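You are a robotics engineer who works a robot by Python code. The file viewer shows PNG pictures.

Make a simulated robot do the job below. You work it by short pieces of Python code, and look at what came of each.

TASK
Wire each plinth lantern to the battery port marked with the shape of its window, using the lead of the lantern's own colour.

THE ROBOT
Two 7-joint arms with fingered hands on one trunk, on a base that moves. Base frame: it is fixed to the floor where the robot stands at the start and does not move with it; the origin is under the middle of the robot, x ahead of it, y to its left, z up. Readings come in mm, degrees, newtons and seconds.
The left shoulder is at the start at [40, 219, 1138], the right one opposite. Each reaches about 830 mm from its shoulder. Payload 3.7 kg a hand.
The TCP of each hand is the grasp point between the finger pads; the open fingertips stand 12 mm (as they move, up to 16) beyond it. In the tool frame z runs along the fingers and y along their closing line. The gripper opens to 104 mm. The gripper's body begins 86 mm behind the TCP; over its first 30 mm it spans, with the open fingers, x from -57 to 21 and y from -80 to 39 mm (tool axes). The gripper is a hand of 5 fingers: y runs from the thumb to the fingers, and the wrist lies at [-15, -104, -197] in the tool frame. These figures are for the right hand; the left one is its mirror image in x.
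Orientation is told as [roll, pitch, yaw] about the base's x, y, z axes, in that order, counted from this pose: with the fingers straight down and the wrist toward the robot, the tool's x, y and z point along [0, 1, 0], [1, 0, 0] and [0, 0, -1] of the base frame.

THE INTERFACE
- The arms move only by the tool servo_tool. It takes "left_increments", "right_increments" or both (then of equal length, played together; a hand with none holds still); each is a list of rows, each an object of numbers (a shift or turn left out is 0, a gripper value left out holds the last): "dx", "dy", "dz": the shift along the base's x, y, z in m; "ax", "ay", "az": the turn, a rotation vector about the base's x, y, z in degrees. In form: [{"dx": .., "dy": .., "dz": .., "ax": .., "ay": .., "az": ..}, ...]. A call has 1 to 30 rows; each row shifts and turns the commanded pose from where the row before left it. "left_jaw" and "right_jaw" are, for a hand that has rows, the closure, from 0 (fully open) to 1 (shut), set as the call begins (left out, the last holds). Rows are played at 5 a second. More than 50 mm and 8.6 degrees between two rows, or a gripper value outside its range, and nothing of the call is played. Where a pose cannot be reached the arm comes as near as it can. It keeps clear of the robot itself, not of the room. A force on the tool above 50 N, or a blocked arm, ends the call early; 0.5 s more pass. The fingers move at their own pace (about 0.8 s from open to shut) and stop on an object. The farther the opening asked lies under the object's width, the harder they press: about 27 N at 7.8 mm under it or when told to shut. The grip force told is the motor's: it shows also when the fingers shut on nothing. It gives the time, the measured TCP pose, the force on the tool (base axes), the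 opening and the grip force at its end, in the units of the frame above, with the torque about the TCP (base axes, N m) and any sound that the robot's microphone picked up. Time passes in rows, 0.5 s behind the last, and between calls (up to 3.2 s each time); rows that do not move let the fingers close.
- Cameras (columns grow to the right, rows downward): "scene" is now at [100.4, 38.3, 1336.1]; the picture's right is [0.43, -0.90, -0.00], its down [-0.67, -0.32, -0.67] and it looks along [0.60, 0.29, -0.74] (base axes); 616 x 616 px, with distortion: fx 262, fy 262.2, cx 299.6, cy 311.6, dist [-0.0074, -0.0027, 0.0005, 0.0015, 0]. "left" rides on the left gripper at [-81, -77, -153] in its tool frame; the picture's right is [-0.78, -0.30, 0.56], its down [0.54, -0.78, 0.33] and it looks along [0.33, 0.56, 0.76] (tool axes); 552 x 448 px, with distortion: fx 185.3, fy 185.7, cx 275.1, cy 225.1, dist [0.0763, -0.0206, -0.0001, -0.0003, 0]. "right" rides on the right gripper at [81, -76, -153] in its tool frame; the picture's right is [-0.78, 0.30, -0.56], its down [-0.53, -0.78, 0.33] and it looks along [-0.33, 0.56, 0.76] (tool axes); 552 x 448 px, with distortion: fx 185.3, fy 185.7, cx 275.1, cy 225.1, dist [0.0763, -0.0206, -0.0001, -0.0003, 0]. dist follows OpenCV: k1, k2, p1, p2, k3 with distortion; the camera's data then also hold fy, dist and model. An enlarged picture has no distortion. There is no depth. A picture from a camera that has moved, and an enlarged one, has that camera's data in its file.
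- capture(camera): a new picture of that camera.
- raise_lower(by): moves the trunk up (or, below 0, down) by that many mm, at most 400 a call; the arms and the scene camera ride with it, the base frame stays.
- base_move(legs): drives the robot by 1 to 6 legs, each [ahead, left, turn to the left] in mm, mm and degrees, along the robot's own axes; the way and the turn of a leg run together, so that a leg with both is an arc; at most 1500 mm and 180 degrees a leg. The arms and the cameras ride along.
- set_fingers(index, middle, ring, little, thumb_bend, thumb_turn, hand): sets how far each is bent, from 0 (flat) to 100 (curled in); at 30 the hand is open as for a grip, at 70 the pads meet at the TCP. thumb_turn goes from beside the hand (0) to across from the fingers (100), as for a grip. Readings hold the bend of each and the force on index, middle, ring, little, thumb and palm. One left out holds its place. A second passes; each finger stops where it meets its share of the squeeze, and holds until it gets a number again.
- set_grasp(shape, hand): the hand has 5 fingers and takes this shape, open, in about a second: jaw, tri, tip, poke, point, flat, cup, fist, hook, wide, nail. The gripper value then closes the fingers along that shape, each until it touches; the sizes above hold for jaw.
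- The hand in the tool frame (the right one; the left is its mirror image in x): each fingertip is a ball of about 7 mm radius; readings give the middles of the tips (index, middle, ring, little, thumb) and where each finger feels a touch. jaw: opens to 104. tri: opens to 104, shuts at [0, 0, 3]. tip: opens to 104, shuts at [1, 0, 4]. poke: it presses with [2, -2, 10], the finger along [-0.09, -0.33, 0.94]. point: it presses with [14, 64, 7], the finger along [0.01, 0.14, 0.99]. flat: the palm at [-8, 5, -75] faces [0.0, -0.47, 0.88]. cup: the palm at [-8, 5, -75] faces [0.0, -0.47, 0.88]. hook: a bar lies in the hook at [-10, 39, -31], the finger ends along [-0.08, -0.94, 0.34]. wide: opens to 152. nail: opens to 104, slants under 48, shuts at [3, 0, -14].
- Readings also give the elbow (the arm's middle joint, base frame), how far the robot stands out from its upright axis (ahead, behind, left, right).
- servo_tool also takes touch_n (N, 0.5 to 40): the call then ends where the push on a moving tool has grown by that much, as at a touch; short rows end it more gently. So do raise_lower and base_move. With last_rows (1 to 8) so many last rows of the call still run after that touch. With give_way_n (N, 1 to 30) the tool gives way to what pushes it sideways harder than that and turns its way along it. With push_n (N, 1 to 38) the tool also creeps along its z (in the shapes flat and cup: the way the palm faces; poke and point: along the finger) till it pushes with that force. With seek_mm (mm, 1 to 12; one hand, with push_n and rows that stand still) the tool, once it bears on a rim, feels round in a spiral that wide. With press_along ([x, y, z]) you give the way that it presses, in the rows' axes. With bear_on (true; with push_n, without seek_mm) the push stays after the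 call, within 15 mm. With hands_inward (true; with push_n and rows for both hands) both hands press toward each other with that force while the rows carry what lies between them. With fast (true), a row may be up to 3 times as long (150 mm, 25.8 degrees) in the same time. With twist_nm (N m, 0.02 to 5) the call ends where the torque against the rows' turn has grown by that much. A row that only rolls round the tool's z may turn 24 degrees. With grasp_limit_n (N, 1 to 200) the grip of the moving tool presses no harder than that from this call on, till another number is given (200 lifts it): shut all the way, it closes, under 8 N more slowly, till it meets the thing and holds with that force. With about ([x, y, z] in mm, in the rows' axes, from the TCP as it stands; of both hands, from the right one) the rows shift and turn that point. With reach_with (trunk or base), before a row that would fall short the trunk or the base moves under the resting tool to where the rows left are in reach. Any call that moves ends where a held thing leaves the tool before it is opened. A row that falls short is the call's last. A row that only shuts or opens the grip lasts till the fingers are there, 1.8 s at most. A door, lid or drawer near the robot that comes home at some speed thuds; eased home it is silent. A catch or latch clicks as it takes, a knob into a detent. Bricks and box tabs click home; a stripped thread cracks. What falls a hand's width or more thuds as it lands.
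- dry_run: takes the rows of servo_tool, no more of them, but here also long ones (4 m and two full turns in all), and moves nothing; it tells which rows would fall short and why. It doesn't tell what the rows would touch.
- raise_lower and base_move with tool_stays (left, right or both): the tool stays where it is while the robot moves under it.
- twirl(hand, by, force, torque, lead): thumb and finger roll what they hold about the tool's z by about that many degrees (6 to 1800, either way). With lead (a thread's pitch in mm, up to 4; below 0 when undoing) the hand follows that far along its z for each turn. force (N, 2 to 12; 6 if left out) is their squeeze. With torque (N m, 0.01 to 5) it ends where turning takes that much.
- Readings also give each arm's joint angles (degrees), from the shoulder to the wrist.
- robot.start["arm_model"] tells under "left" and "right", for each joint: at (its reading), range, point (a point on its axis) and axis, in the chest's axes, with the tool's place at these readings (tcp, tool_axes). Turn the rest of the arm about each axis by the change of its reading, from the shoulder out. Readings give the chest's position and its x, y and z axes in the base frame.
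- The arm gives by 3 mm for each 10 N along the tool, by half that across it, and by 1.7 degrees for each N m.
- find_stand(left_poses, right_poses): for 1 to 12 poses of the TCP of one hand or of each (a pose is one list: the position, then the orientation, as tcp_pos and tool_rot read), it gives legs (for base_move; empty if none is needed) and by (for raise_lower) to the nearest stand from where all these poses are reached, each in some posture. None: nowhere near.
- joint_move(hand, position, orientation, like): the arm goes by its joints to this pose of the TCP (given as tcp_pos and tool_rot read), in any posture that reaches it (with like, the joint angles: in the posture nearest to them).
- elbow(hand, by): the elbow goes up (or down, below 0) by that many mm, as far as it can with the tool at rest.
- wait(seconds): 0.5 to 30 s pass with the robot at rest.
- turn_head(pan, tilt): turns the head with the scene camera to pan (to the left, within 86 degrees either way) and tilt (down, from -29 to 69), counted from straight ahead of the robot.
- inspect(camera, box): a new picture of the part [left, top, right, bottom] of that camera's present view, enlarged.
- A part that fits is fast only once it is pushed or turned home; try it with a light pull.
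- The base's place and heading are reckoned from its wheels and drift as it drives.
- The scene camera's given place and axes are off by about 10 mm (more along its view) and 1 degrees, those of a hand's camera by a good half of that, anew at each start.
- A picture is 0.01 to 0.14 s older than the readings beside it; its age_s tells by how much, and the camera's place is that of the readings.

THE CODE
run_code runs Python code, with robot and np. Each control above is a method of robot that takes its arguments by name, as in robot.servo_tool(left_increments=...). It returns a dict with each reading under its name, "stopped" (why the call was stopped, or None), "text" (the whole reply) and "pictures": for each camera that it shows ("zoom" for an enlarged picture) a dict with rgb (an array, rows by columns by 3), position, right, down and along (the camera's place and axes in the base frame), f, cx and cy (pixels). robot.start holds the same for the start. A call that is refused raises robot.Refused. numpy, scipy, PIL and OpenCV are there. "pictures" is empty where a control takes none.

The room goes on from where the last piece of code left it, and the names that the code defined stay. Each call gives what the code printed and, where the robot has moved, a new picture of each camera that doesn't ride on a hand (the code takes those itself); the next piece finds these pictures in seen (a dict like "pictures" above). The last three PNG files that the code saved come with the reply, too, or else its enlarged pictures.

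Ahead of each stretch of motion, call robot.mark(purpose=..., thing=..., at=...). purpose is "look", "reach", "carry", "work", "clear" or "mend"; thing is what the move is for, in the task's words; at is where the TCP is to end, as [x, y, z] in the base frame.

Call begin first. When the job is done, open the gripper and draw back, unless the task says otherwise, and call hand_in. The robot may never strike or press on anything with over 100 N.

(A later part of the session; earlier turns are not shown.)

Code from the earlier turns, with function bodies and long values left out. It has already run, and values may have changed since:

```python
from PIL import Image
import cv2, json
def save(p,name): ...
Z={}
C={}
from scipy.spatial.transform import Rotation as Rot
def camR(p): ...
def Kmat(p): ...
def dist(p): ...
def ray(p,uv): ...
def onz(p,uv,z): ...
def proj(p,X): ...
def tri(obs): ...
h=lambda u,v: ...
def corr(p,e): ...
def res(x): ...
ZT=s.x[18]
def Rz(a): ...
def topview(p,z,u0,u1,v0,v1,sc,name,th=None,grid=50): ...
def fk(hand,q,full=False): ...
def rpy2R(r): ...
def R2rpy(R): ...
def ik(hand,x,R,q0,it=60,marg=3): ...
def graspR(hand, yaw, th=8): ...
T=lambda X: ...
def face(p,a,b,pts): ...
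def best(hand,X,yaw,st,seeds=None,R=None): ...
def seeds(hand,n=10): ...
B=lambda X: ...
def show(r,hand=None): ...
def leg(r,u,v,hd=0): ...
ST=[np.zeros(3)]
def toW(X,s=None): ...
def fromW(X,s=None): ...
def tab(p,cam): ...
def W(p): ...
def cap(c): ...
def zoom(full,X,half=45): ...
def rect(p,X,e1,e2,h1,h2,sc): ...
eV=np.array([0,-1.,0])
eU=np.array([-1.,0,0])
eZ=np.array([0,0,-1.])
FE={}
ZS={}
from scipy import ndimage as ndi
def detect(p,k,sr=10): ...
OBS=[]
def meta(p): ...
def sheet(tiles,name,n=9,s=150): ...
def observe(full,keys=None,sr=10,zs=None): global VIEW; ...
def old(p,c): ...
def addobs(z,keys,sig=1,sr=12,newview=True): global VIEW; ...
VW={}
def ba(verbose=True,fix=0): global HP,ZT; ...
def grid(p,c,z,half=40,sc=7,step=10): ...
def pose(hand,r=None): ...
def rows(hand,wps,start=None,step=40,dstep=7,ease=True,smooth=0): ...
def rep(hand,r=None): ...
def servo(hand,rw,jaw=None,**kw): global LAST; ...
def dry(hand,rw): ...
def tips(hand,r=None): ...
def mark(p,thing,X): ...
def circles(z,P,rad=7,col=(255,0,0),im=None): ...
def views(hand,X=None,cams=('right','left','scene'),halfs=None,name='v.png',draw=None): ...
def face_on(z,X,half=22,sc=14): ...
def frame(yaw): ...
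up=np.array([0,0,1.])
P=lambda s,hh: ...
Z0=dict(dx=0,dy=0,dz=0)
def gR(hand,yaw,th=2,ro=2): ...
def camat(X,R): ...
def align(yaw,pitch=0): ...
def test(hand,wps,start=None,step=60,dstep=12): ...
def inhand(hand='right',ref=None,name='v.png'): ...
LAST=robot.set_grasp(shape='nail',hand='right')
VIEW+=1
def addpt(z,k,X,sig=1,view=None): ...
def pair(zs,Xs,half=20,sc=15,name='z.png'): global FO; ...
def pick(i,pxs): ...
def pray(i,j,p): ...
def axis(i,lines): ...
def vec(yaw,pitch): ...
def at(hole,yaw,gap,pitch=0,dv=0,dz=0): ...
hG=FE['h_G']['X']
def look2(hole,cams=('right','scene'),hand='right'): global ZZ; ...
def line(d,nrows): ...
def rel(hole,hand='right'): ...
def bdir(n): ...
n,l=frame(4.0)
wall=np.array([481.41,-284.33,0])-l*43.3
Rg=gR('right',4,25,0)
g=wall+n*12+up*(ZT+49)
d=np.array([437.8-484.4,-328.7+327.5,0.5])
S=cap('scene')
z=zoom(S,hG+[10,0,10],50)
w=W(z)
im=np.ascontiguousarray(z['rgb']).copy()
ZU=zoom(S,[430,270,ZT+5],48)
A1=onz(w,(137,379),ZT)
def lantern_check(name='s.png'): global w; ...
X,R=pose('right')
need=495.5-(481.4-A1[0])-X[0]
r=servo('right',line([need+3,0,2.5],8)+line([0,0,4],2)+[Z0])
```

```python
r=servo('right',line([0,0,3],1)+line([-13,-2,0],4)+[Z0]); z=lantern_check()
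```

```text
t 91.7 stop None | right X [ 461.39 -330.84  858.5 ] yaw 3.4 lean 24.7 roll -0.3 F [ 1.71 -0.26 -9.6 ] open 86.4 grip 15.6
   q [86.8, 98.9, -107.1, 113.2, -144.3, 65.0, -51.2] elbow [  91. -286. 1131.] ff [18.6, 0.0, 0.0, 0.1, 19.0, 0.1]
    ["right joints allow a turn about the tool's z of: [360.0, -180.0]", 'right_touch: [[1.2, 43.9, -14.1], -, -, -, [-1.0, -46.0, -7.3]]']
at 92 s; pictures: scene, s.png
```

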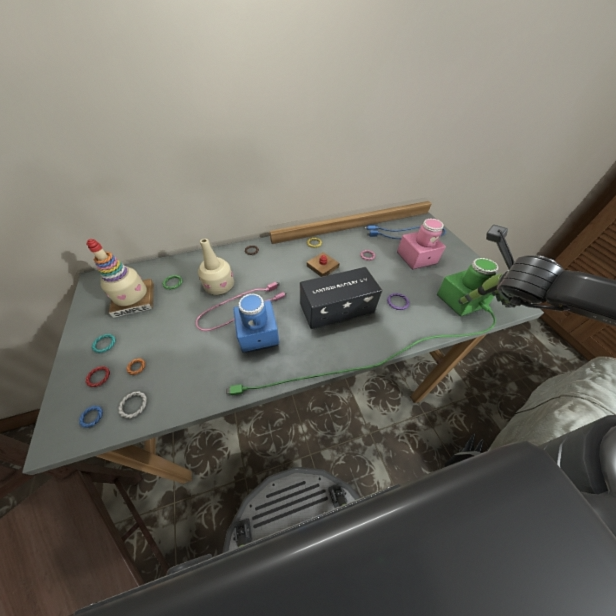

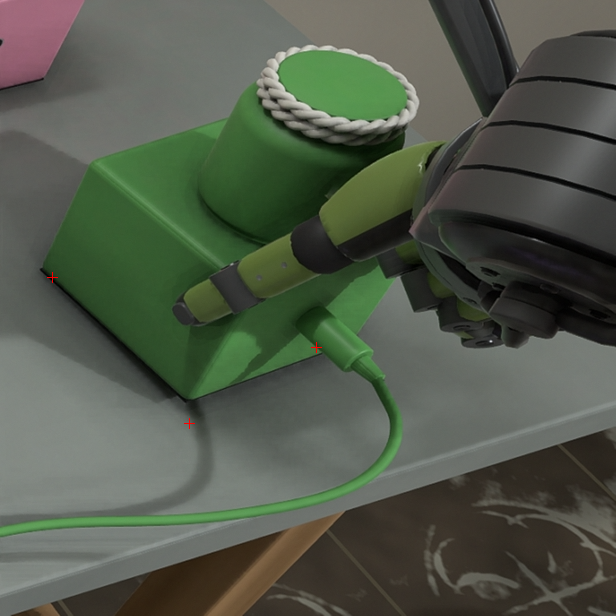

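```python
r=servo('right',line([-5,1,0],2)+line([0,0,-11.5],6)+[Z0]*2); z=lantern_check()
```

```text
t 93.8 stop None | right X [ 453.94 -328.85  852.1 ] yaw 3.6 lean 25.4 roll -0.4 F [-4.88 -2.89 -0.2 ] open 86.4 grip 15.9
   q [85.6, 99.8, -108.0, 113.8, -146.0, 62.9, -49.5] elbow [  84. -288. 1132.] ff [19.5, 0.1, 0.1, 0.0, 18.4, 0.0]
    ["right joints allow a turn about the tool's z of: [360.0, -120.0]", 'left_mean force: [-0.64, -0.24, 0.25]', 'right_mean force: [-3.6, -3.88, -0.81]', 'right_touch: [[0.8, 44.1, -14.1], -, -, -, [0.1, -45.9, -6.1]]']
at 94 s; pictures: scene, s.png
```

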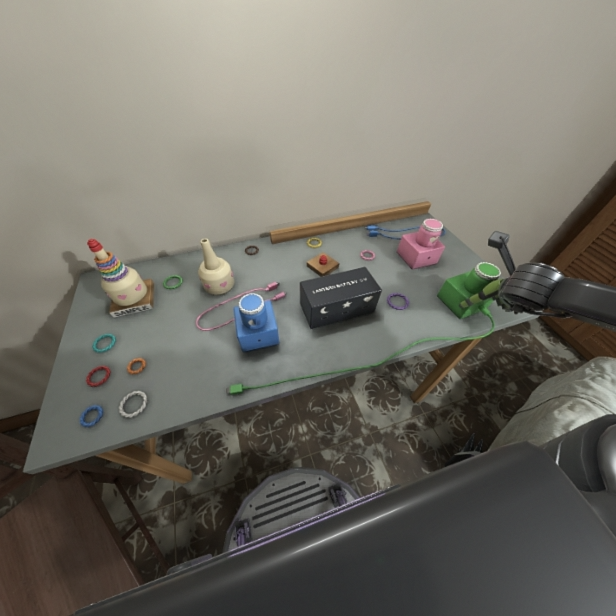

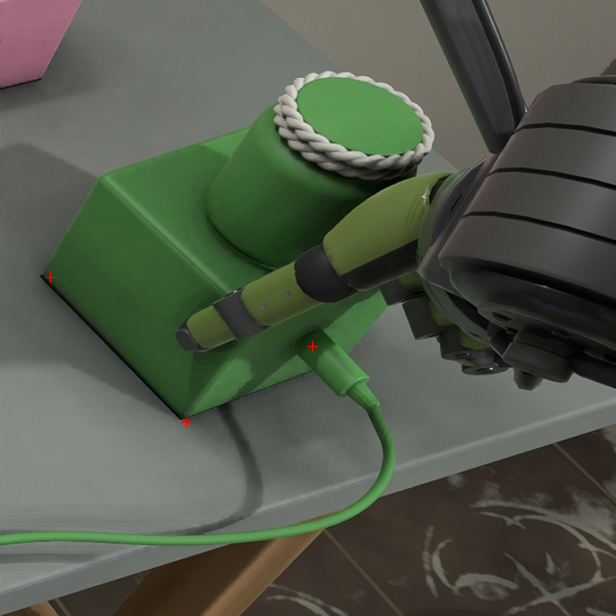

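```python
X,R=pose('right'); mark('clear','green lantern',[425,-315,885])
r=servo('right',[Z0]*2+rows('right',[(X+[-16,0,14],None),([420,-322,885],None)],step=12),jaw=0.0)
S=cap('scene'); ZU=zoom(S,[430,285,ZT+5],48); Image.fromarray(grid(ZU,(428,287),ZT+10,30,10)).save('gp.png')
c=np.array([424.4,287.4,0]); n,l=frame(82.5); Rg=gR('right',82.5,8,0)
P1=[([425,-230,875],gR('right',3,12,0)),([462,-70,852],gR('right',5,8,0)),([460,100,852],gR('right',30,8,0)),([432,245,850],gR('right',75,8,0)),(c-n*4+up*(ZT+22),Rg)]
test('right',P1+[(c-n*4+up*(ZT-8),Rg)])
```

```text
t 102.7 stop None | right X [ 422.15 -321.7   879.4 ] yaw 3.8 lean 25.0 roll -0.3 F [-0.35 -0.09  0.8 ] open 96.3 grip 0.1
   q [85.3, 107.2, -103.5, 121.1, -144.0, 65.9, -53.7] elbow [  43. -277. 1137.] ff [0.0, 0.0, 0.1, 0.0, 0.0, 0.0]
    ["right joints allow a turn about the tool's z of: [360.0, -180.0]"]
13 every row is in reach
at 104 s; pictures: scene, gp.png
```

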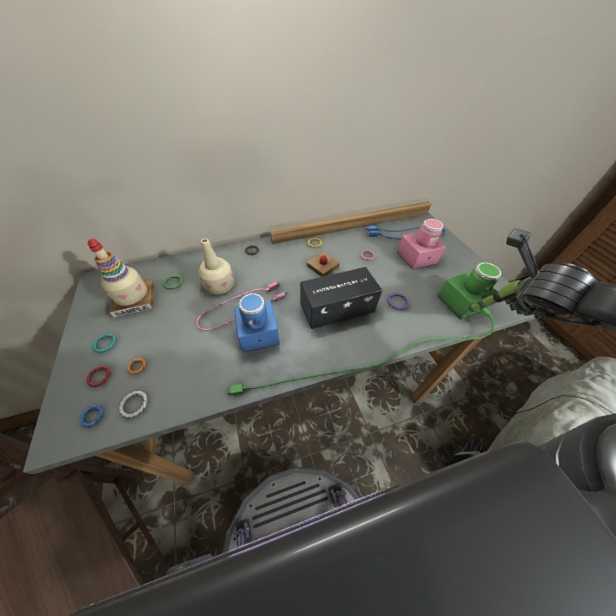

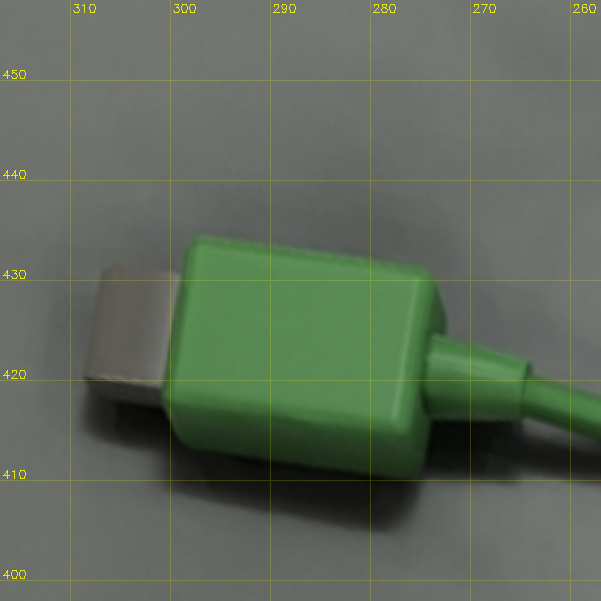

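```python
c=np.array([424.3,286.5,0]); mark('reach','green lead, flat plug',c-n*4+up*(ZT-7))
P1[-1]=(c-n*4+up*(ZT+14),Rg)
rw=rows('right',P1,step=38,dstep=7,smooth=1); print(len(rw))
r=servo('right',rw,jaw=0.77); print(r['right_fingertips'],tips('right')[[0,4]])
F=cap('right'); sheet(observe(F,['white','orange','red','bluering','teal','greenring']),'tiles.png'); ba(False)
V=views('right',[425,287,ZT+15],cams=('right','left'),halfs={'right':55})
Image.fromarray(np.hstack([grid(V['right'],(426,290),ZT+5,30,10),grid(V['left'],(426,290),ZT+5,30,10),grid(ZU,(426,290),ZT+5,30,10)])).save('gp.png')
```

```text
21
t 108.4 stop None | right X [425.1  284.85 815.1 ] yaw 82.5 lean 7.8 roll 0.0 F [ 0.79 -0.16 -0.1 ] open 22.6 grip 0.1
   q [91.9, 5.4, -118.5, 123.5, -137.6, 86.3, -40.6] elbow [ 435.   16. 1136.] ff [0.1, 0.1, 0.0, 0.1, 0.0, 0.1]
    ["right joints allow a turn about the tool's z of: [300.0, -130.0]"]
[[3.3, 18.8, -13.0], [-8.4, -4.3, -47.1], [-25.0, -6.7, -54.7], [-35.6, -7.2, -61.6], [3.0, -19.2, -14.7]] [[443.94 283.9  828.43]
 [406.19 288.31 830.07]]
cost 27.8 n 93 rms mm 0.26 ZT 799.92 +- 0.3 HP 32.53 ST [[-0.0, -0.0, 0.0], [3.06, 12.39, 0.27]]
at 108 s; pictures: scene, tiles.png, v.png, gp.png
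```

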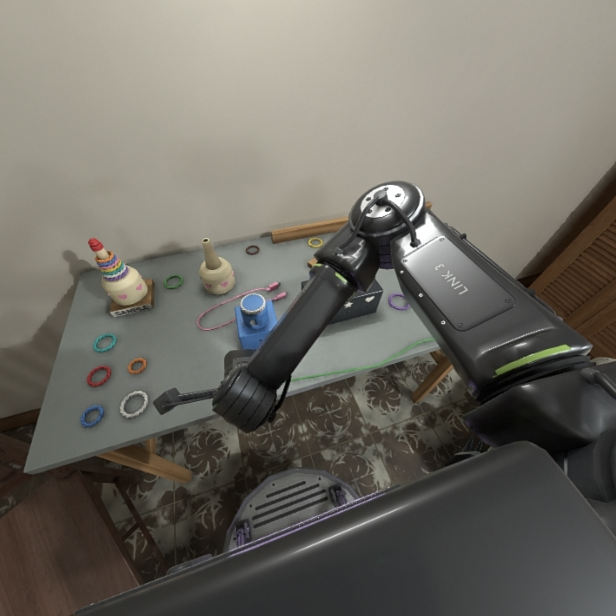

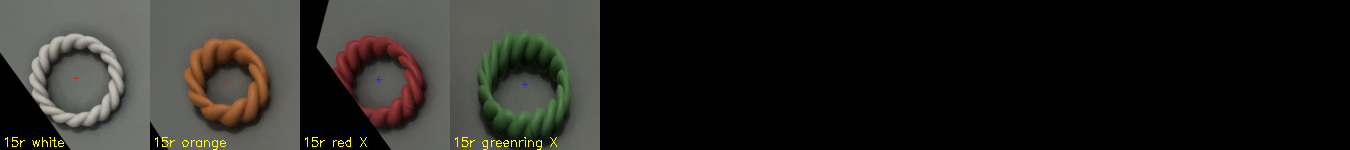

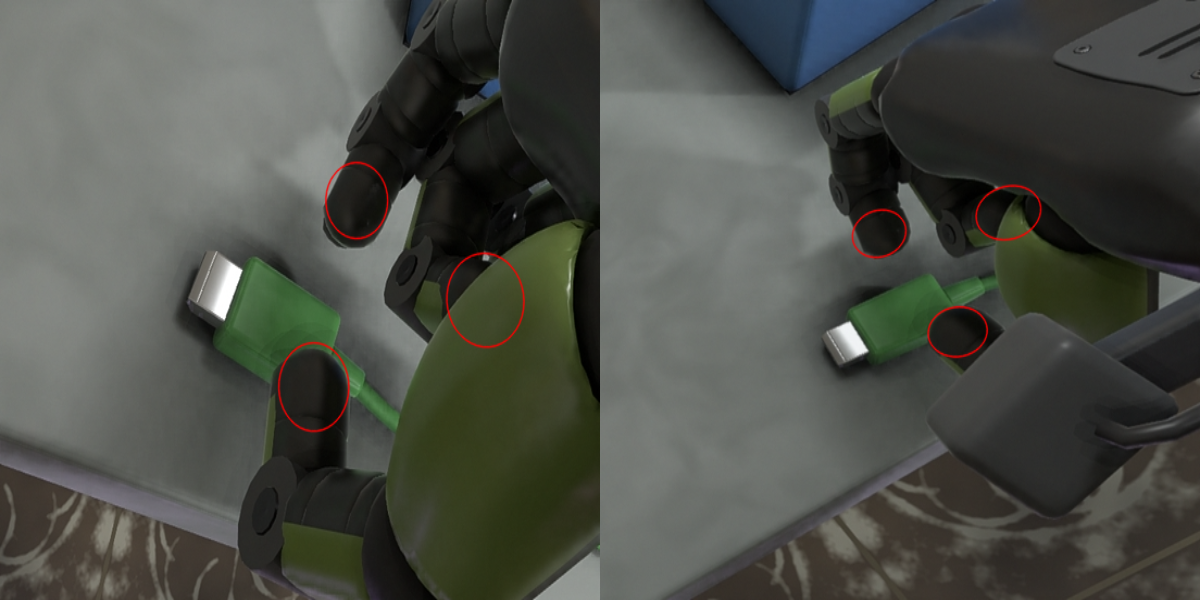

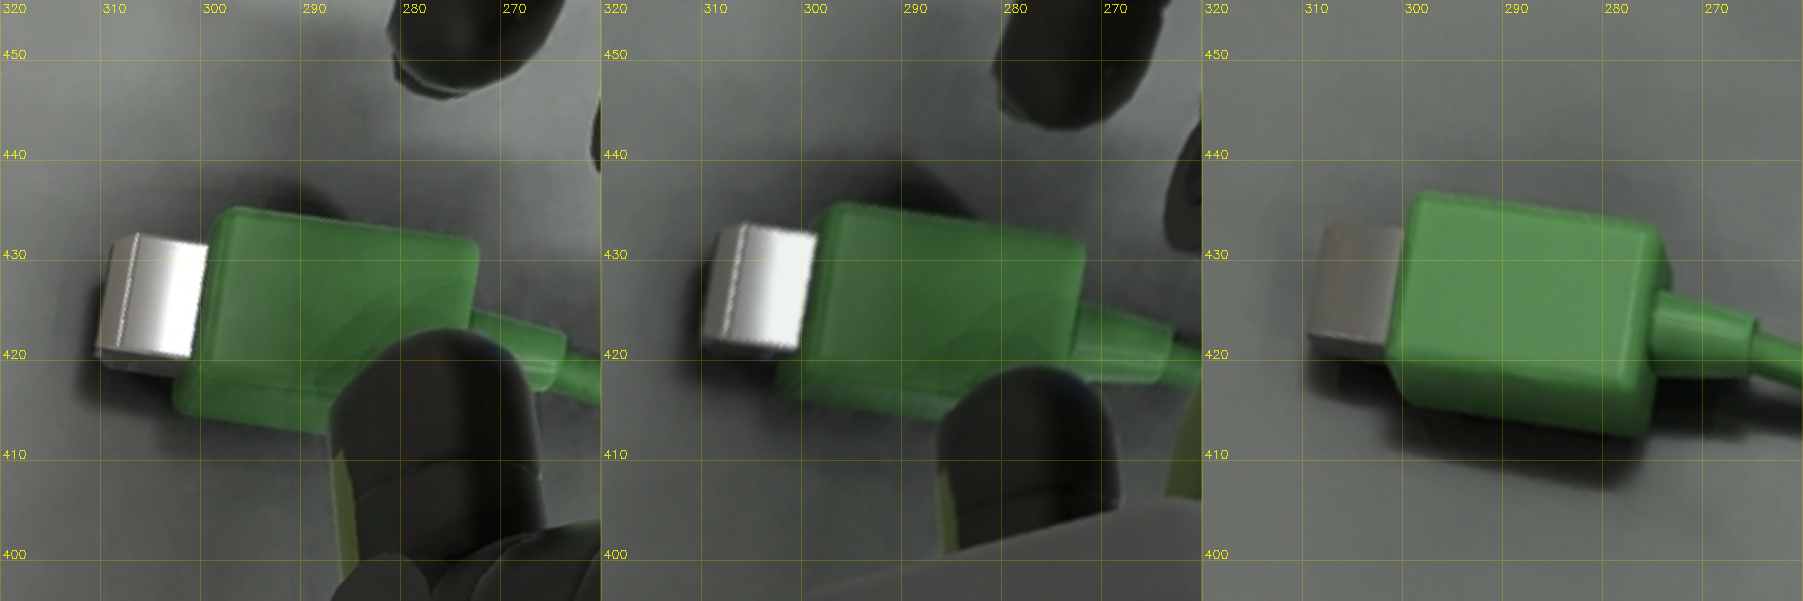

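```python
r=servo('right',line([-1.3,-2.4,-8],2)+line([0,0,-8],2)+line([0,0,-10],6),touch_n=2.5); print(tips('right')[[0,4]])
if abs(pose('right')[0][2]-793)<2.5:
    r=servo('right',[Z0]*5,jaw=1.0,push_n=3,grasp_limit_n=6); print(r['right_fingertips'],tips('right')[[0,4]])
V=views('right',[425,290,ZT+8],cams=('right','left'),halfs={'right':44})
Image.fromarray(np.hstack([grid(V['right'],(426,290),ZT+5,30,10),grid(V['left'],(426,290),ZT+5,30,10)])).save('gp.png')
```

```text
t 110.8 stop stopped in row 9 (right hand): the force on the tool changed by as much as was asked; the commanded pose now lies on the row's line, as far along as the tool got | right X [424.93 281.84 793.3 ] yaw 82.5 lean 7.9 roll 0.1 F [-0.09  1.3  -0.2 ] open 24.6 grip 0.0
   q [89.3, 5.2, -121.4, 121.9, -141.3, 85.2, -39.4] elbow [ 435.   18. 1121.] ff [0.2, 0.1, 0.0, 0.0, 0.1, 0.0]
    ["right joints allow a turn about the tool's z of: [300.0, -40.0]", "stopped in row 9 (right hand): the force on the tool changed by as much as was asked; the commanded pose now lies on the row's line, as far along as the tool got"]
[[444.17 279.56 807.4 ]
 [405.66 284.25 808.19]]
t 112.8 stop None | right X [425.63 282.35 792.9 ] yaw 82.5 lean 7.9 roll 0.2 F [ 0.03 -0.22  3.7 ] open 13.6 grip 6.0
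   q [89.2, 5.0, -121.5, 121.7, -141.4, 85.3, -39.3] elbow [ 432.   19. 1118.] ff [8.4, 0.0, 0.1, 0.0, 7.3, 0.0]
    ["right joints allow a turn about the tool's z of: [300.0, -40.0]", 'left_mean force: [-0.05, -0.02, -0.15]', 'right_mean force: [0.25, 0.02, 2.78]', 'right_touch: [[3.3, 9.7, -11.8], -, -, -, [3.1, -10.2, -14.8]]']
[[2.6, 14.2, -14.2], [-7.5, -3.4, -57.7], [-25.9, -6.2, -64.7], [-37.3, -6.5, -69.4], [2.7, -15.4, -16.3]] [[439.74 281.1  807.37]
 [410.36 284.81 809.36]]
at 113 s; pictures: scene, v.png, gp.png
```

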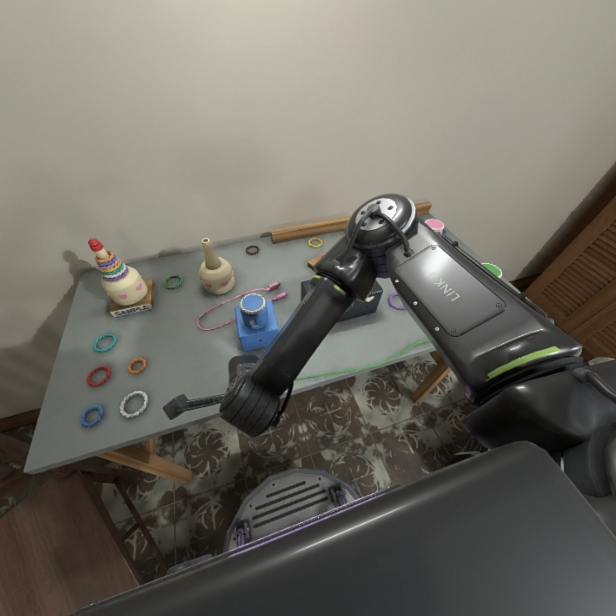

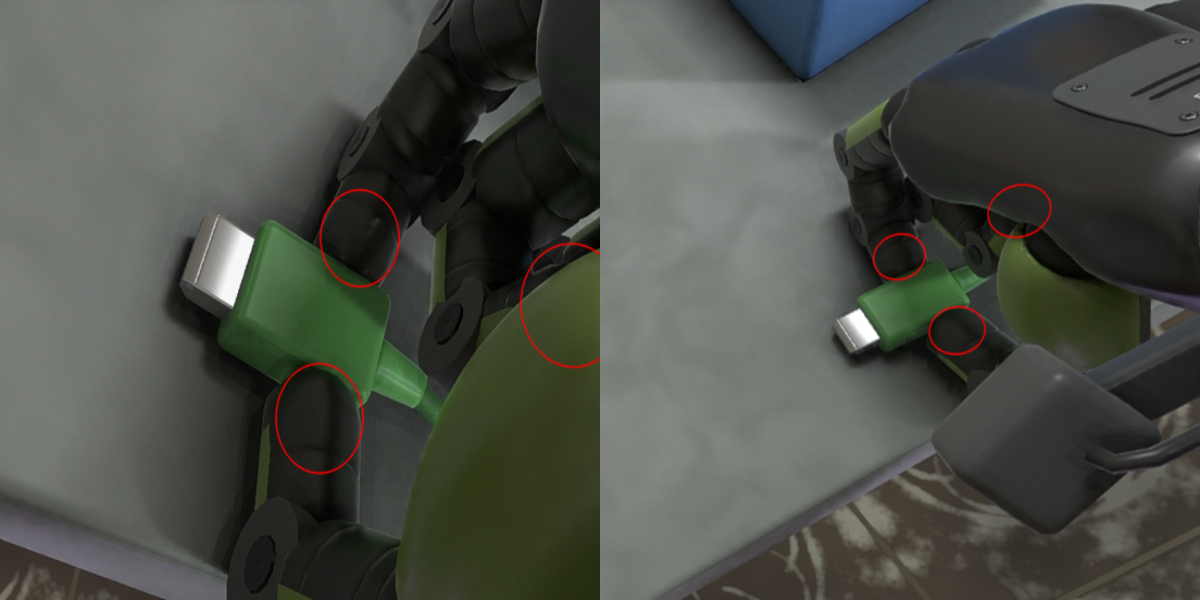

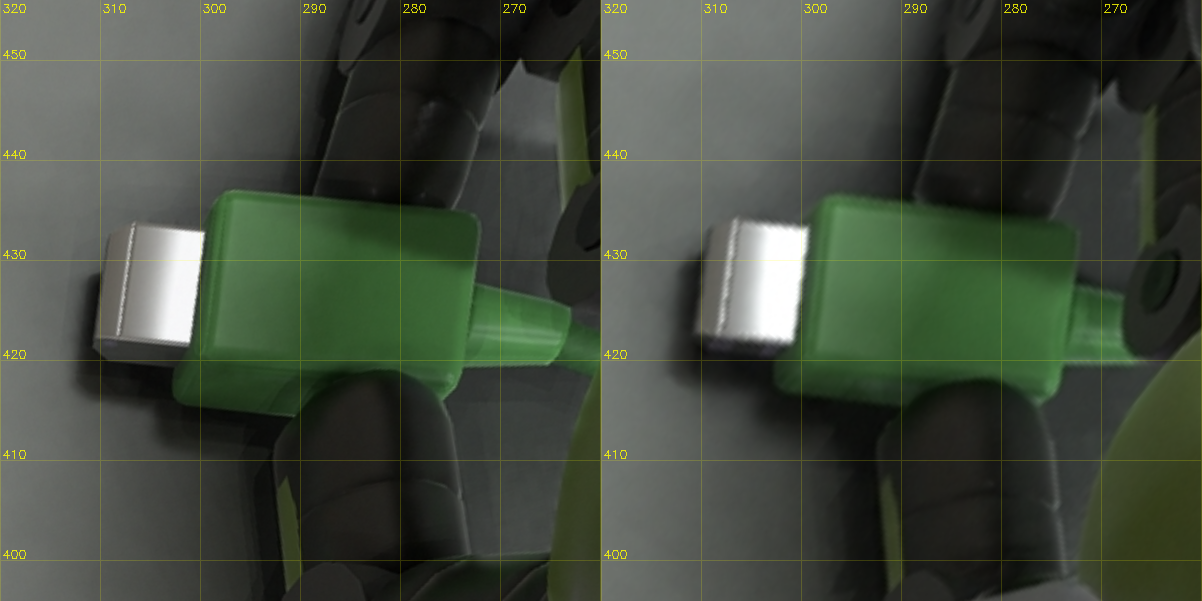

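```python
X,R=pose('right'); PL=dict(tip=R.T@(np.array([426.6,309.7,ZT+5])-X),ax=R.T@frame(84.5)[0],up=R.T@up); print(PL)
def plugview(z,X,R,half=22,sc=13):
    im=rect(z,X+R@PL['tip']-R@PL['ax']*16,-np.cross(R@PL['up'],R@PL['ax']),-R@PL['ax'],half,half,sc).copy(); im=(255*(im/255.)**.8).astype(np.uint8); n_=im.shape[0]; c_=n_//2
    for s_ in (-6,0,6): cv2.line(im,(c_+s_*sc,0),(c_+s_*sc,n_),(255,0,0),1)
    for s_ in (-16,-7): cv2.line(im,(0,c_+s_*sc),(n_,c_+s_*sc),(255,0,0),1)
    return im
REF=[plugview(V[c],X,R) for c in ('right','left')]
mark('carry','green lead, flat plug',[506,-2,818])
r=servo('right',[dict(dz=.008)]*3+[Z0],jaw=1.0,grasp_limit_n=14); print(r['right_fingertips'])
X,R=pose('right'); NOW={c:zoom(cap(c),X+R@PL['tip']*.7,44) for c in ('right','left')}
Image.fromarray(np.vstack([np.hstack(REF),np.hstack([plugview(NOW[c],X,R) for c in NOW])])).save('v.png')
```

```text
{'tip': array([28.64, -2.6 , -8.17]), 'ax': array([ 0.99, -0.04,  0.14]), 'up': array([ 0.14,  0.  , -0.99])}
t 114.5 stop None | right X [423.47 279.07 815.5 ] yaw 82.5 lean 7.9 roll 0.1 F [-0.76 -1.33 -0.4 ] open 11.8 grip 14.1
   q [91.9, 6.1, -119.0, 124.3, -138.2, 86.4, -40.2] elbow [ 434.   13. 1132.] ff [13.2, 0.1, 0.0, 0.1, 13.2, 0.0]
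    ["right joints allow a turn about the tool's z of: [300.0, -130.0]", 'right_touch: [[2.9, 9.0, -13.9], -, -, -, [3.0, -8.9, -15.5]]']
[[3.8, 13.0, -12.6], [-8.2, -3.9, -58.3], [-24.6, -4.5, -66.3], [-37.5, -4.9, -69.8], [2.8, -14.2, -17.1]]
at 114 s; pictures: scene, v.png
```

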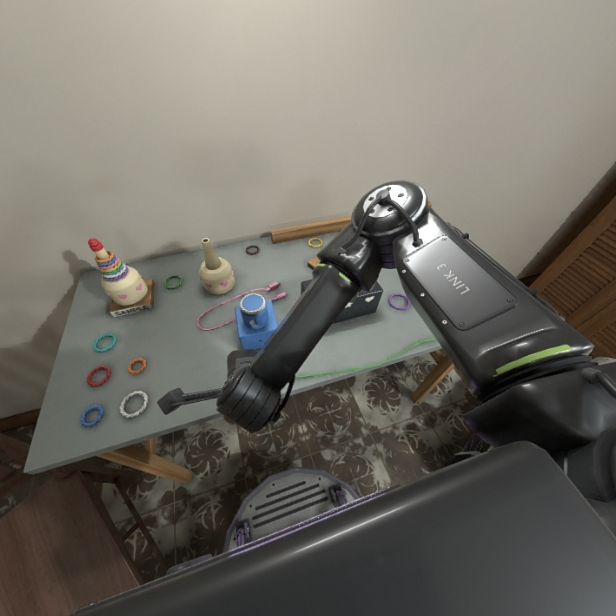

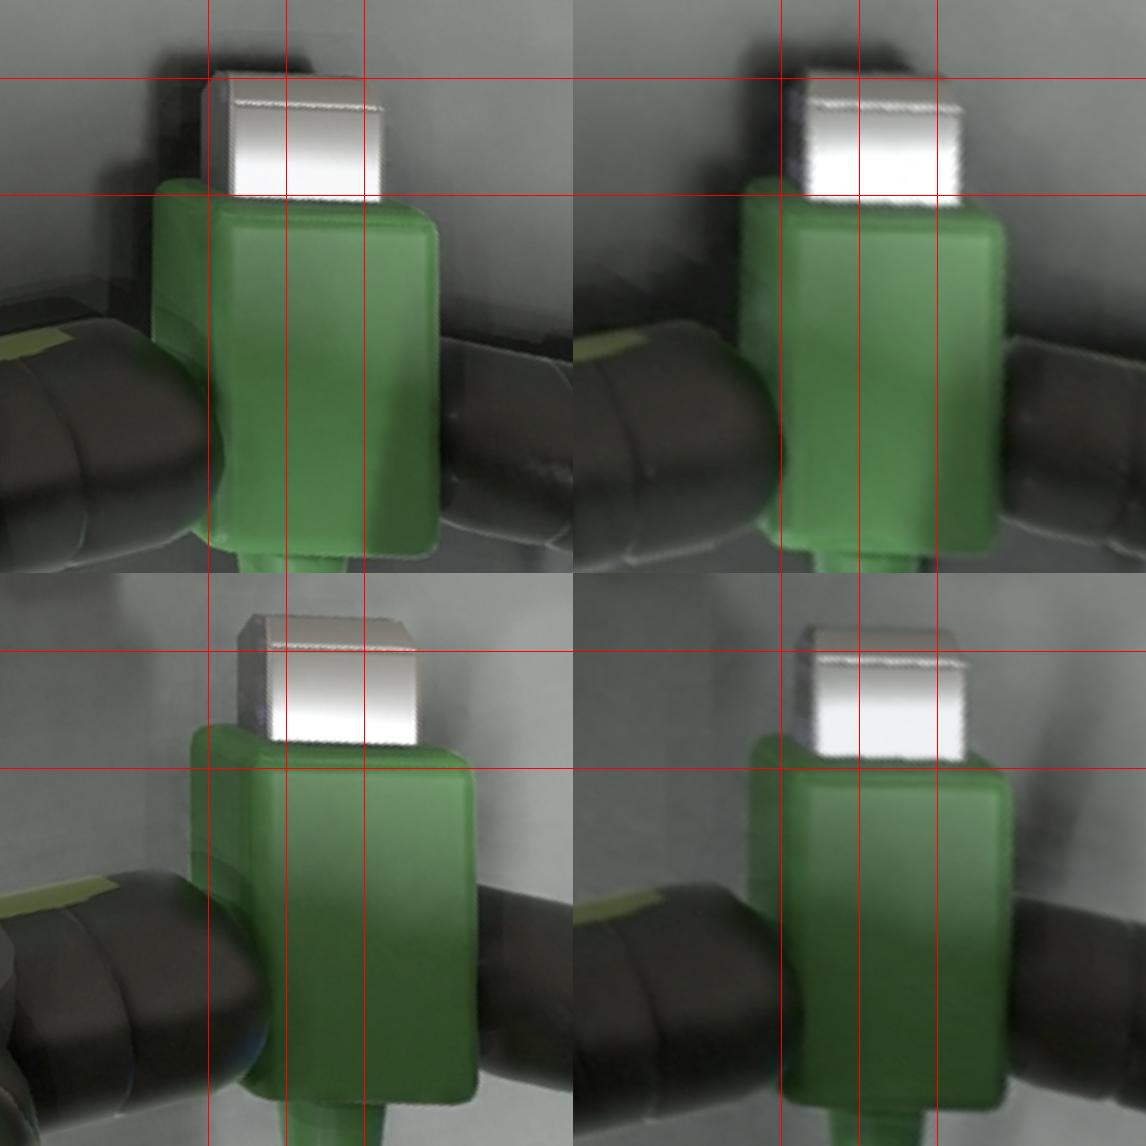

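```python
r=robot.capture(camera='right'); print([k for k in r]); print(r['text'][:600])
MNT={}
for hd in ('left','right'):
    Rt=rpy2R(robot.start[hd+'_tool_rot']); MNT[hd]=(Rt.T@(C[hd]['position']-np.array(robot.start[hd+'_tcp_pos'])),Rt.T@camR(C[hd])); print(hd,MNT[hd])
def tool(p):
    pc,Rc=MNT[p['cam']]; Rt=camR(p)@Rc.T; return toW(np.array(p['position'])-Rt@pc,p['st']),Rz(ST[p['st']][2])@Rt
for p in (V['right'],NOW['right'],tab(r['pictures']['right'],'right')): print(tool(p)[0],R2rpy(tool(p)[1]))
print(pose('right')[0],R2rpy(pose('right')[1]))
```

```text
['stopped', 'text', 'taken', 'pictures']
taken
left (array([ -82.57,  -74.46, -151.64]), array([[-0.78,  0.53,  0.33],
       [-0.3 , -0.78,  0.55],
       [ 0.55,  0.33,  0.76]]))
right (array([  82.43,  -76.8 , -152.71]), array([[-0.77, -0.54, -0.34],
       [ 0.3 , -0.78,  0.56],
       [-0.56,  0.33,  0.76]]))
[424.63 281.16 790.99] [ 8.17 -0.13 -7.58]
[425.06 280.1  815.54] [ 8.03 -0.05 -7.73]
[425.06 280.1  815.54] [ 8.03 -0.05 -7.73]
[423.47 279.07 815.5 ] [ 7.9  -0.1  -7.56]
at 114 s; pictures: none, as the robot has not moved
```

```python
MNT={'right':(np.array([80.7,-76.5,-153.]),MNT['right'][1]),'left':(np.array([-80.7,-76.5,-153.]),MNT['left'][1])}
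rpose=pose
def pose(hand,r=None):
    if r is not None and r is not LAST: return rpose(hand,r)
    return tool(cap(hand))
X0_,R0_=tool(V['right']); print(X0_)
PL=dict(tip=R0_.T@(np.array([426.6,309.7,ZT+5])-X0_),ax=R0_.T@frame(84.5)[0],up=R0_.T@up); print(PL)
REF=[plugview(V[c],X0_,R0_) for c in ('right','left')]
X,R=pose('right'); print(X)
Image.fromarray(np.vstack([np.hstack(REF),np.hstack([plugview(NOW[c],X,R) for c in NOW])])).save('v.png')
```

```text
[424.57 282.94 790.95]
{'tip': array([ 28.51,  -1.48, -10.02]), 'ax': array([ 0.99, -0.04,  0.14]), 'up': array([ 0.14,  0.  , -0.99])}
[425.   281.88 815.49]
at 114 s; pictures: v.png
```

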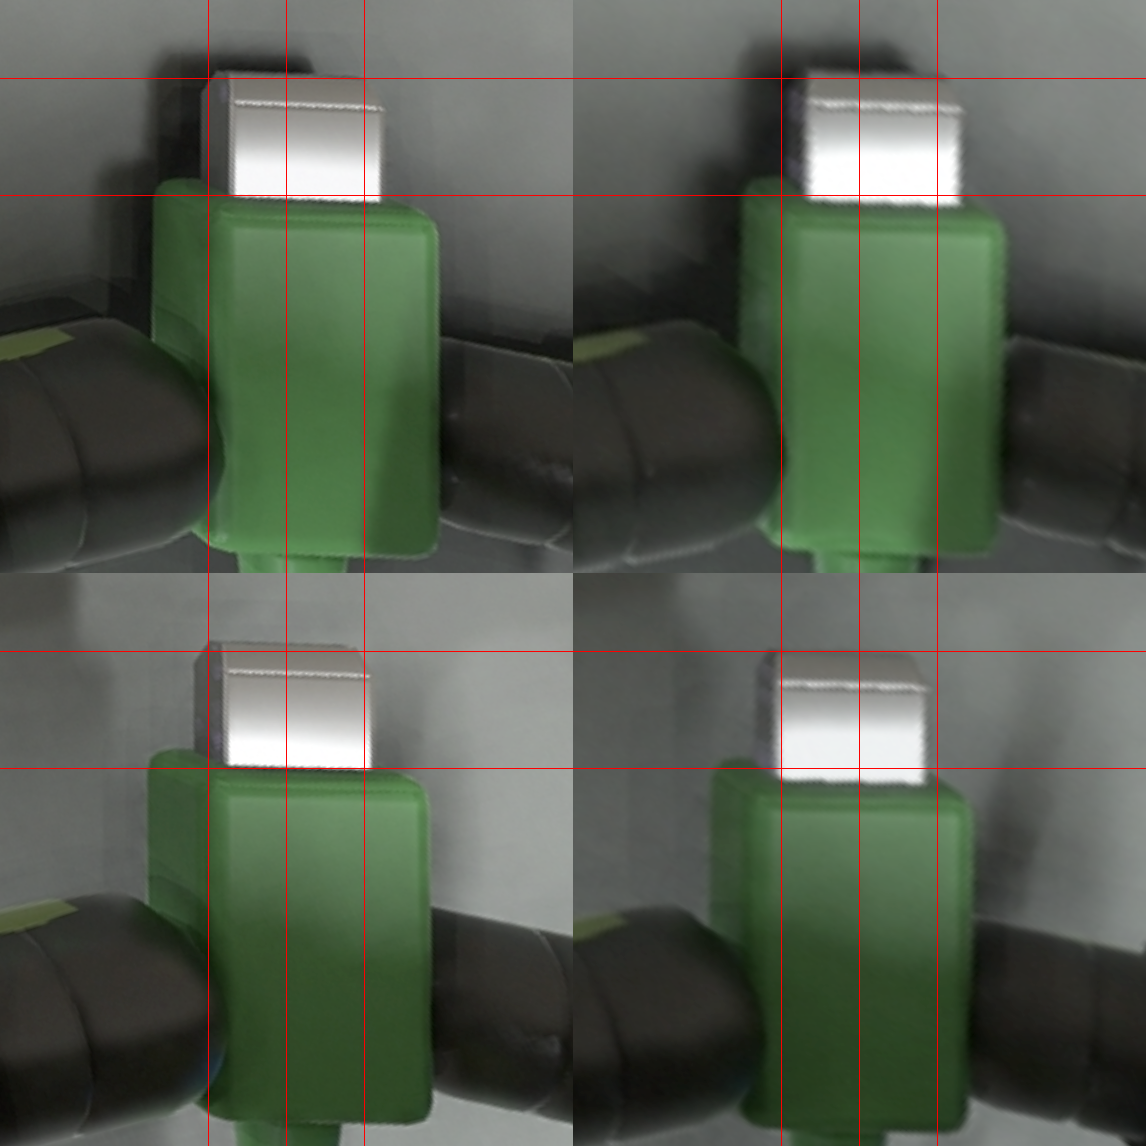

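```python
X,R=pose('right'); F=cap('right'); dcam=X+R@PL['tip']-W(F)['position']; dcam/=np.linalg.norm(dcam)
tipW=X+R@PL['tip']+dcam*2.3+frame(84.5)[1]*(-0.05); PL['tip']=R.T@tipW-R.T@X; print(PL)
pS=FE['p_star']['X']
P1=[([430,262,860],align(75)),([448,170,895],align(40,5)),([462,70,875],align(10,14)),([468,5,845],align(0,20))]
test('right',P1+[at(pS,0,6),at(pS,0,-9)])
r=servo('right',rows('right',P1,step=28,dstep=6,smooth=1))
src=open('/dev/null')
F=cap('right'); X,R=tool(F); z=zoom(F,X+R@PL['tip']*.7,44)
Image.fromarray(np.hstack([plugview(z,X,R),cv2.resize(F['rgb'],(706,573))])).save('v.png')
ZT_=zoom(F,[565,-2,ZT+83],130); Image.fromarray(rect(ZT_,[568,-2,ZT+83],eV,eU,100,55,6)).save('top.png')
```

```text
{'tip': array([27.79, -0.37, -8.12]), 'ax': array([ 0.99, -0.04,  0.14]), 'up': array([ 0.14,  0.  , -0.99])}
10 every row is in reach
t 118.5 stop None | right X [467.85   3.53 844.56] yaw -1.7 lean 28.2 roll -0.1 F [-0.47  0.16 -0.2 ] open 11.0 grip 14.3
   q [99.3, 35.7, -129.1, 132.0, -123.7, 102.7, 22.4] elbow [ 385. -142. 1164.] ff [14.1, 0.0, 0.1, 0.1, 13.7, 0.0]
    ["right joints allow a turn about the tool's z of: [190.0, -50.0]", 'right_touch: [[2.6, 8.7, -13.1], -, -, -, [2.6, -9.2, -14.8]]']
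at 119 s; pictures: scene, v.png, top.png
```

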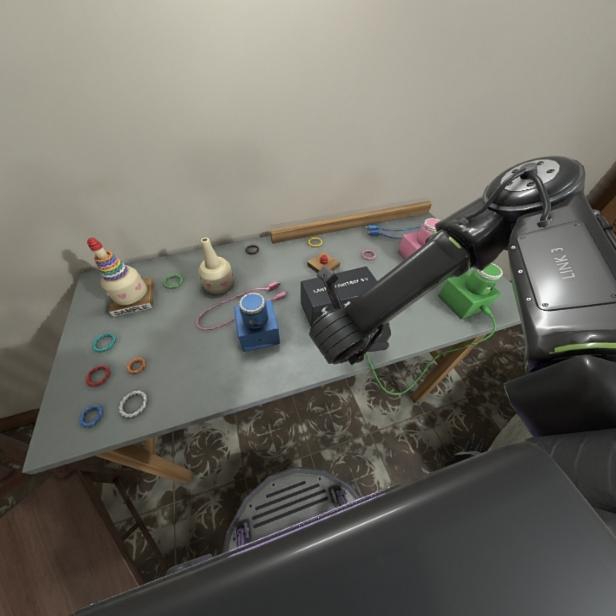

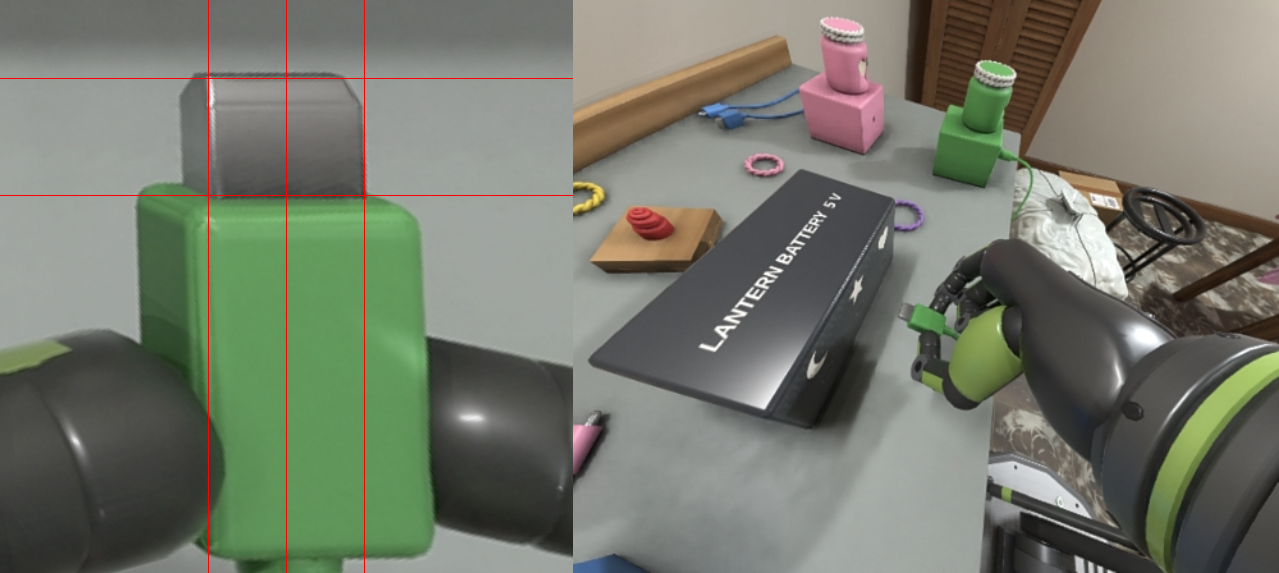

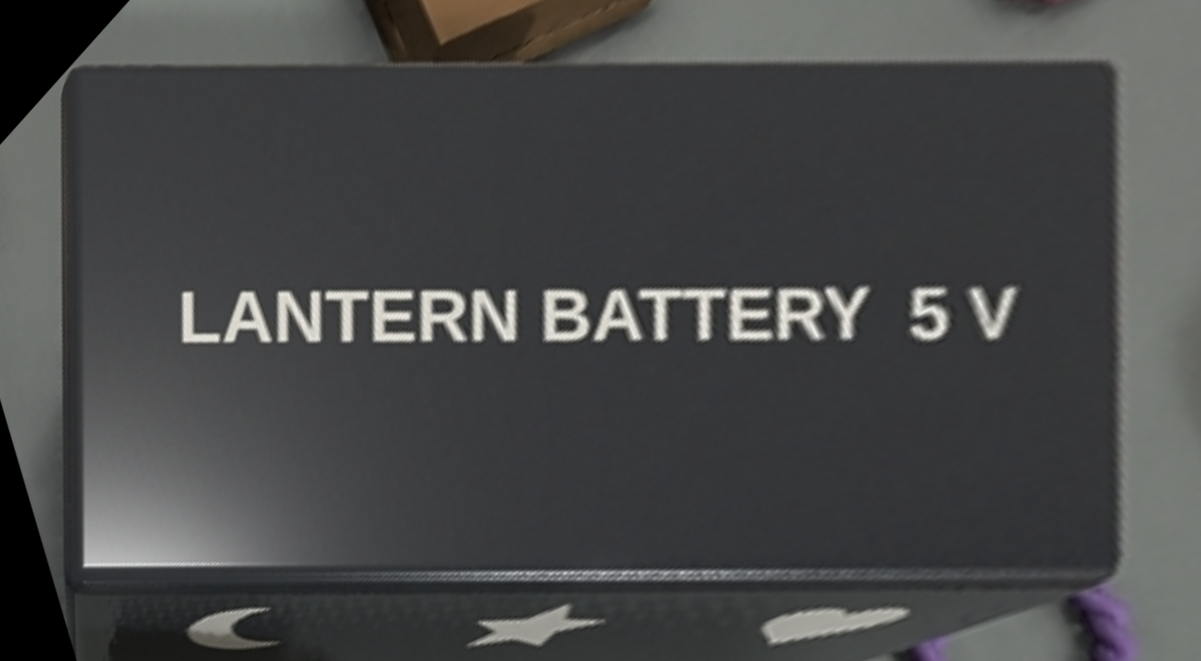

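```python
for k,v in dict(t1=52,t2=-2,t3=-60).items():
    FE[k]=dict(X=np.array([570.3,v,ZT+83.]),e1=eV,e2=eU,h=(18,7),top=True)
    FE[k]['tpl']=cv2.cvtColor(rect(ZT_,FE[k]['X'],eV,eU,18,7,6),cv2.COLOR_RGB2GRAY)
detect0=detect
def detect(p,k,sr=10):
    f=FE[k]
    if 'tpl' not in f: return detect0(p,k,sr)
    sc=6; im=rect(p,f['X'],eV,eU,18+sr,7+sr,sc).copy(); hp=lambda g: g.astype(np.float32)-ndi.gaussian_filter(g.astype(np.float32),12)
    m=cv2.matchTemplate(hp(cv2.cvtColor(im,cv2.COLOR_RGB2GRAY)),hp(f['tpl']),cv2.TM_CCOEFF_NORMED); _,mx,_,(x,y)=cv2.minMaxLoc(m)
    if mx<.6 or x in(0,m.shape[1]-1) or y in (0,m.shape[0]-1): return None,im
    sub=lambda a,b,c_: .5*(a-c_)/(a-2*b+c_)
    d=(np.array([x+sub(*m[y,x-1:x+2]),y+sub(*m[y-1:y+2,x])])-sr*sc)/sc
    cv2.drawMarker(im,(int(im.shape[1]//2+d[0]*sc),int(im.shape[0]//2+d[1]*sc)),(255,0,0),0,14); return f['X']+d[0]*eV+d[1]*eU,im
def observe(full,keys=None,sr=8,gr=.12):
    global VIEW
    VIEW+=1; tiles=[]; w=W(full); H,Wd=full['rgb'].shape[:2]
    for k in keys or FE:
        f=FE[k]; dv=f['X']-w['position']; dep=dv@w['along']; L_=np.linalg.norm(dv)
        if dep<0.45*L_: continue
        u,v=proj(w,f['X'])[0]
        if not(8<u<Wd-8 and 8<v<H-8): continue
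        flat=f.get('ring') or f.get('top')
        if not flat and dv[0]/L_<gr: continue
        if f.get('ring') and -dv[2]/L_<.45: continue
        z=zoom(full,f['X'],int(np.clip((max(f['h'])+sr)*1.5*full['f']/dep,44,150)))
        X,im=detect(z,k,sr); tiles.append((f"{VIEW}{full['cam'][0]} {k}"+('' if X is not None else ' X'),im))
        if X is not None: addpt(z,k,X)
    return tiles
import inspect as _i
PV=np.array([.7,.7,.7,.1,.1,.1])
ba.__code__=ba.__code__.replace(co_consts=tuple((c_.replace(co_consts=tuple(tuple(PV.tolist()) if (isinstance(k_,tuple) and k_==(.3,.3,.3,.06,.06,.06)) else k_ for k_ in c_.co_consts)) if hasattr(c_,'co_consts') else c_) for c_ in ba.__code__.co_consts))
print([k_ for c_ in ba.__code__.co_consts if hasattr(c_,'co_consts') for k_ in c_.co_consts if isinstance(k_,tuple) and len(k_)==6])
for z,view,ks in [(ZS['p_star'],1,['t1','t2','t3']),(old(Z['bat'],'scene'),4,['t1','t2','t3'])]:
    for k in ks:
        Xd,im=detect(z,k,8); print(view,k,Xd)
        if Xd is not None: addpt(z,k,Xd,1.5,view)
OBS[:]=[o for o in OBS if not(o['view']==4 and o['k']=='white')]
tl=observe(F,['t1','t2','t3','s_moon','s_star','s_heart','p_moon','p_star','p_heart','pinkring','h_P']); sheet(tl,'tiles.png'); ba(); print([FE[k]['X'] for k in ('t1','t2','t3')])
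Image.fromarray(np.uint8(255*(rect(zoom(F,pS,60),FE['p_star']['X']+[0,0,12],eV,eZ,80,30,7)/255.)**.6)).save('face.png')
```

```text
[(6, 6, 10, 0.6, 0.6, 0.6), (3.5, 3.5, 6, 0.35, 0.35, 0.35), (0.7, 0.7, 0.7, 0.1, 0.1, 0.1)]
1 t1 [570.5   52.43 882.92]
1 t2 [570.37  -1.68 882.92]
1 t3 [570.24 -59.83 882.92]
4 t1 [570.08  52.19 882.92]
4 t2 [570.01  -1.93 882.92]
4 t3 [569.96 -60.1  882.92]
cost 17.7 n 109 rms mm 0.13 ZT 799.92 +- 0.3 HP 32.46 ST [[-0.0, -0.0, 0.0], [3.04, 12.25, 0.26]]
[[-0.17 -5.37 -6.28  0.74 -0.47 -0.01]
 [ 1.55  1.98  5.95  0.09  0.19 -0.22]
 [-3.21  2.94 -3.3   0.05  0.87 -0.43]] 
 [[1.05 1.09 0.95 0.1  0.1  0.09]
 [1.49 1.25 1.15 0.13 0.15 0.12]
 [0.58 0.63 0.66 0.08 0.08 0.09]]
{'p_moon': [525.3, 53.1, 832.4], 'p_star': [525.5, -1.8, 832.4], 'p_heart': [525.7, -56.7, 832.4], 'h_B': [509.9, 216.6, 832.4], 'h_P': [639.1, -317.3, 832.4], 'h_G': [437.7, -328.8, 832.4]}
worst [(2, 'white', np.float64(0.4)), (5, 'purple', np.float64(0.4)), (15, 'orange', np.float64(0.3)), (5, 'white', np.float64(0.3)), (1, 'pinkring', np.float64(0.3)), (6, 'purple', np.float64(0.3))]
last view [-0.18  0.01 -0.13 -0.03  0.01  0.05]
[array([570.59,  52.19, 882.6 ]), array([570.46,  -1.92, 882.61]), array([570.44, -60.15, 882.49])]
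at 119 s; pictures: tiles.png, face.png
```

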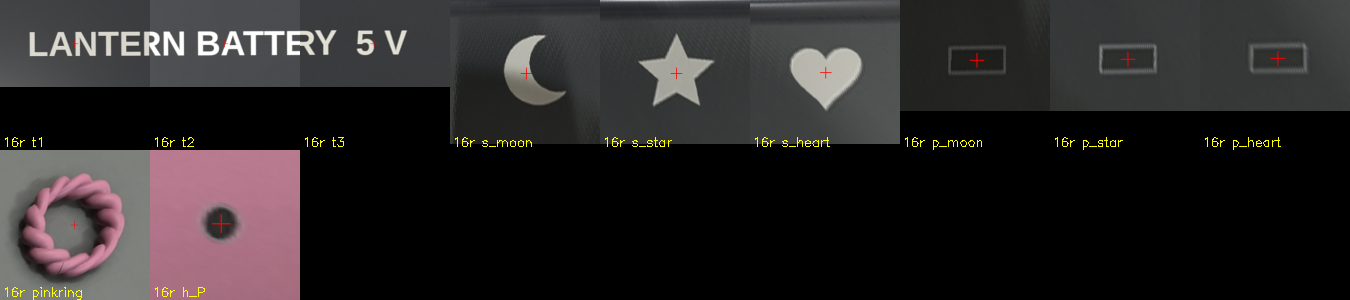

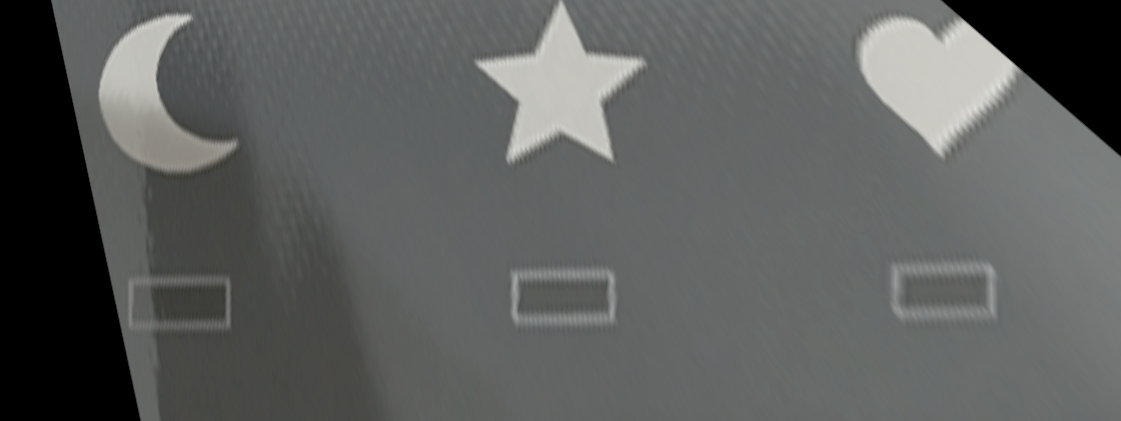

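```python
def locate(hand,keys,name='tiles.png',fit=True):
    F=cap(hand); n0=len(OBS); tl=observe(F,keys); sheet(tl,name)
    if len(OBS)>n0 and fit: ba(False)
    X,R=tool(F); e=VW.get(VIEW,np.zeros(6)); w=W(F); Rc=camR(w); dR=Rc@Rot.from_rotvec(np.radians(e[3:])).as_matrix()@Rc.T
    X2=w['position']+Rc@e[:3]+dR@(X-w['position']); print('   n',len(OBS)-n0,'view correction at TCP',X2-X); return X2,dR@R,F
pS=FE['p_star']['X']; YB=0.2
r=servo('right',rows('right',[at(pS,YB,14,6,1,5),at(pS,YB,5)],step=8,dstep=5))
X,R,F=locate('right',['t1','t2','t3','pinkring','h_P']); pS=FE['p_star']['X']
def state(X,R,hole):
    a=R@PL['ax']; u_=R@PL['up']; print('   tip-hole',X+R@PL['tip']-hole,'yaw %.1f pitch %.1f roll %.1f'%(np.degrees(np.arctan2(a[1],a[0])),np.degrees(np.arcsin(a[2])),np.degrees(np.arcsin(np.cross(u_,a)[2]))))
state(X,R,pS)
def pv(F,name='v.png'):
    X,R=tool(F); z=zoom(F,X+R@PL['tip']*.7,44); Image.fromarray(np.hstack([plugview(z,X,R),cv2.resize(F['rgb'],(706,573))])).save(name)
pv(F)
```

```text
t 120.5 stop None | right X [494.9   -0.86 818.62] yaw -2.2 lean 8.0 roll -0.4 F [-0.7  -0.19  0.2 ] open 11.0 grip 14.1
   q [99.1, 34.7, -126.3, 113.8, -107.8, 94.2, -3.8] elbow [ 387. -134. 1166.] ff [13.8, 0.0, 0.0, 0.1, 13.3, 0.0]
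    ["right joints allow a turn about the tool's z of: [210.0, -80.0]", 'right_touch: [[2.9, 7.7, -13.7], -, -, -, [3.0, -10.1, -14.9]]']
cost 18.1 n 114 rms mm 0.13 ZT 799.93 +- 0.3 HP 32.47 ST [[0.0, -0.0, 0.0], [3.03, 12.26, 0.26]]
   n 5 view correction at TCP [0.27 0.13 0.18]
   tip-hole [-3.86  0.43 -1.68] yaw -0.0 pitch -0.1 roll 0.5
at 120 s; pictures: scene, tiles.png, v.png
```

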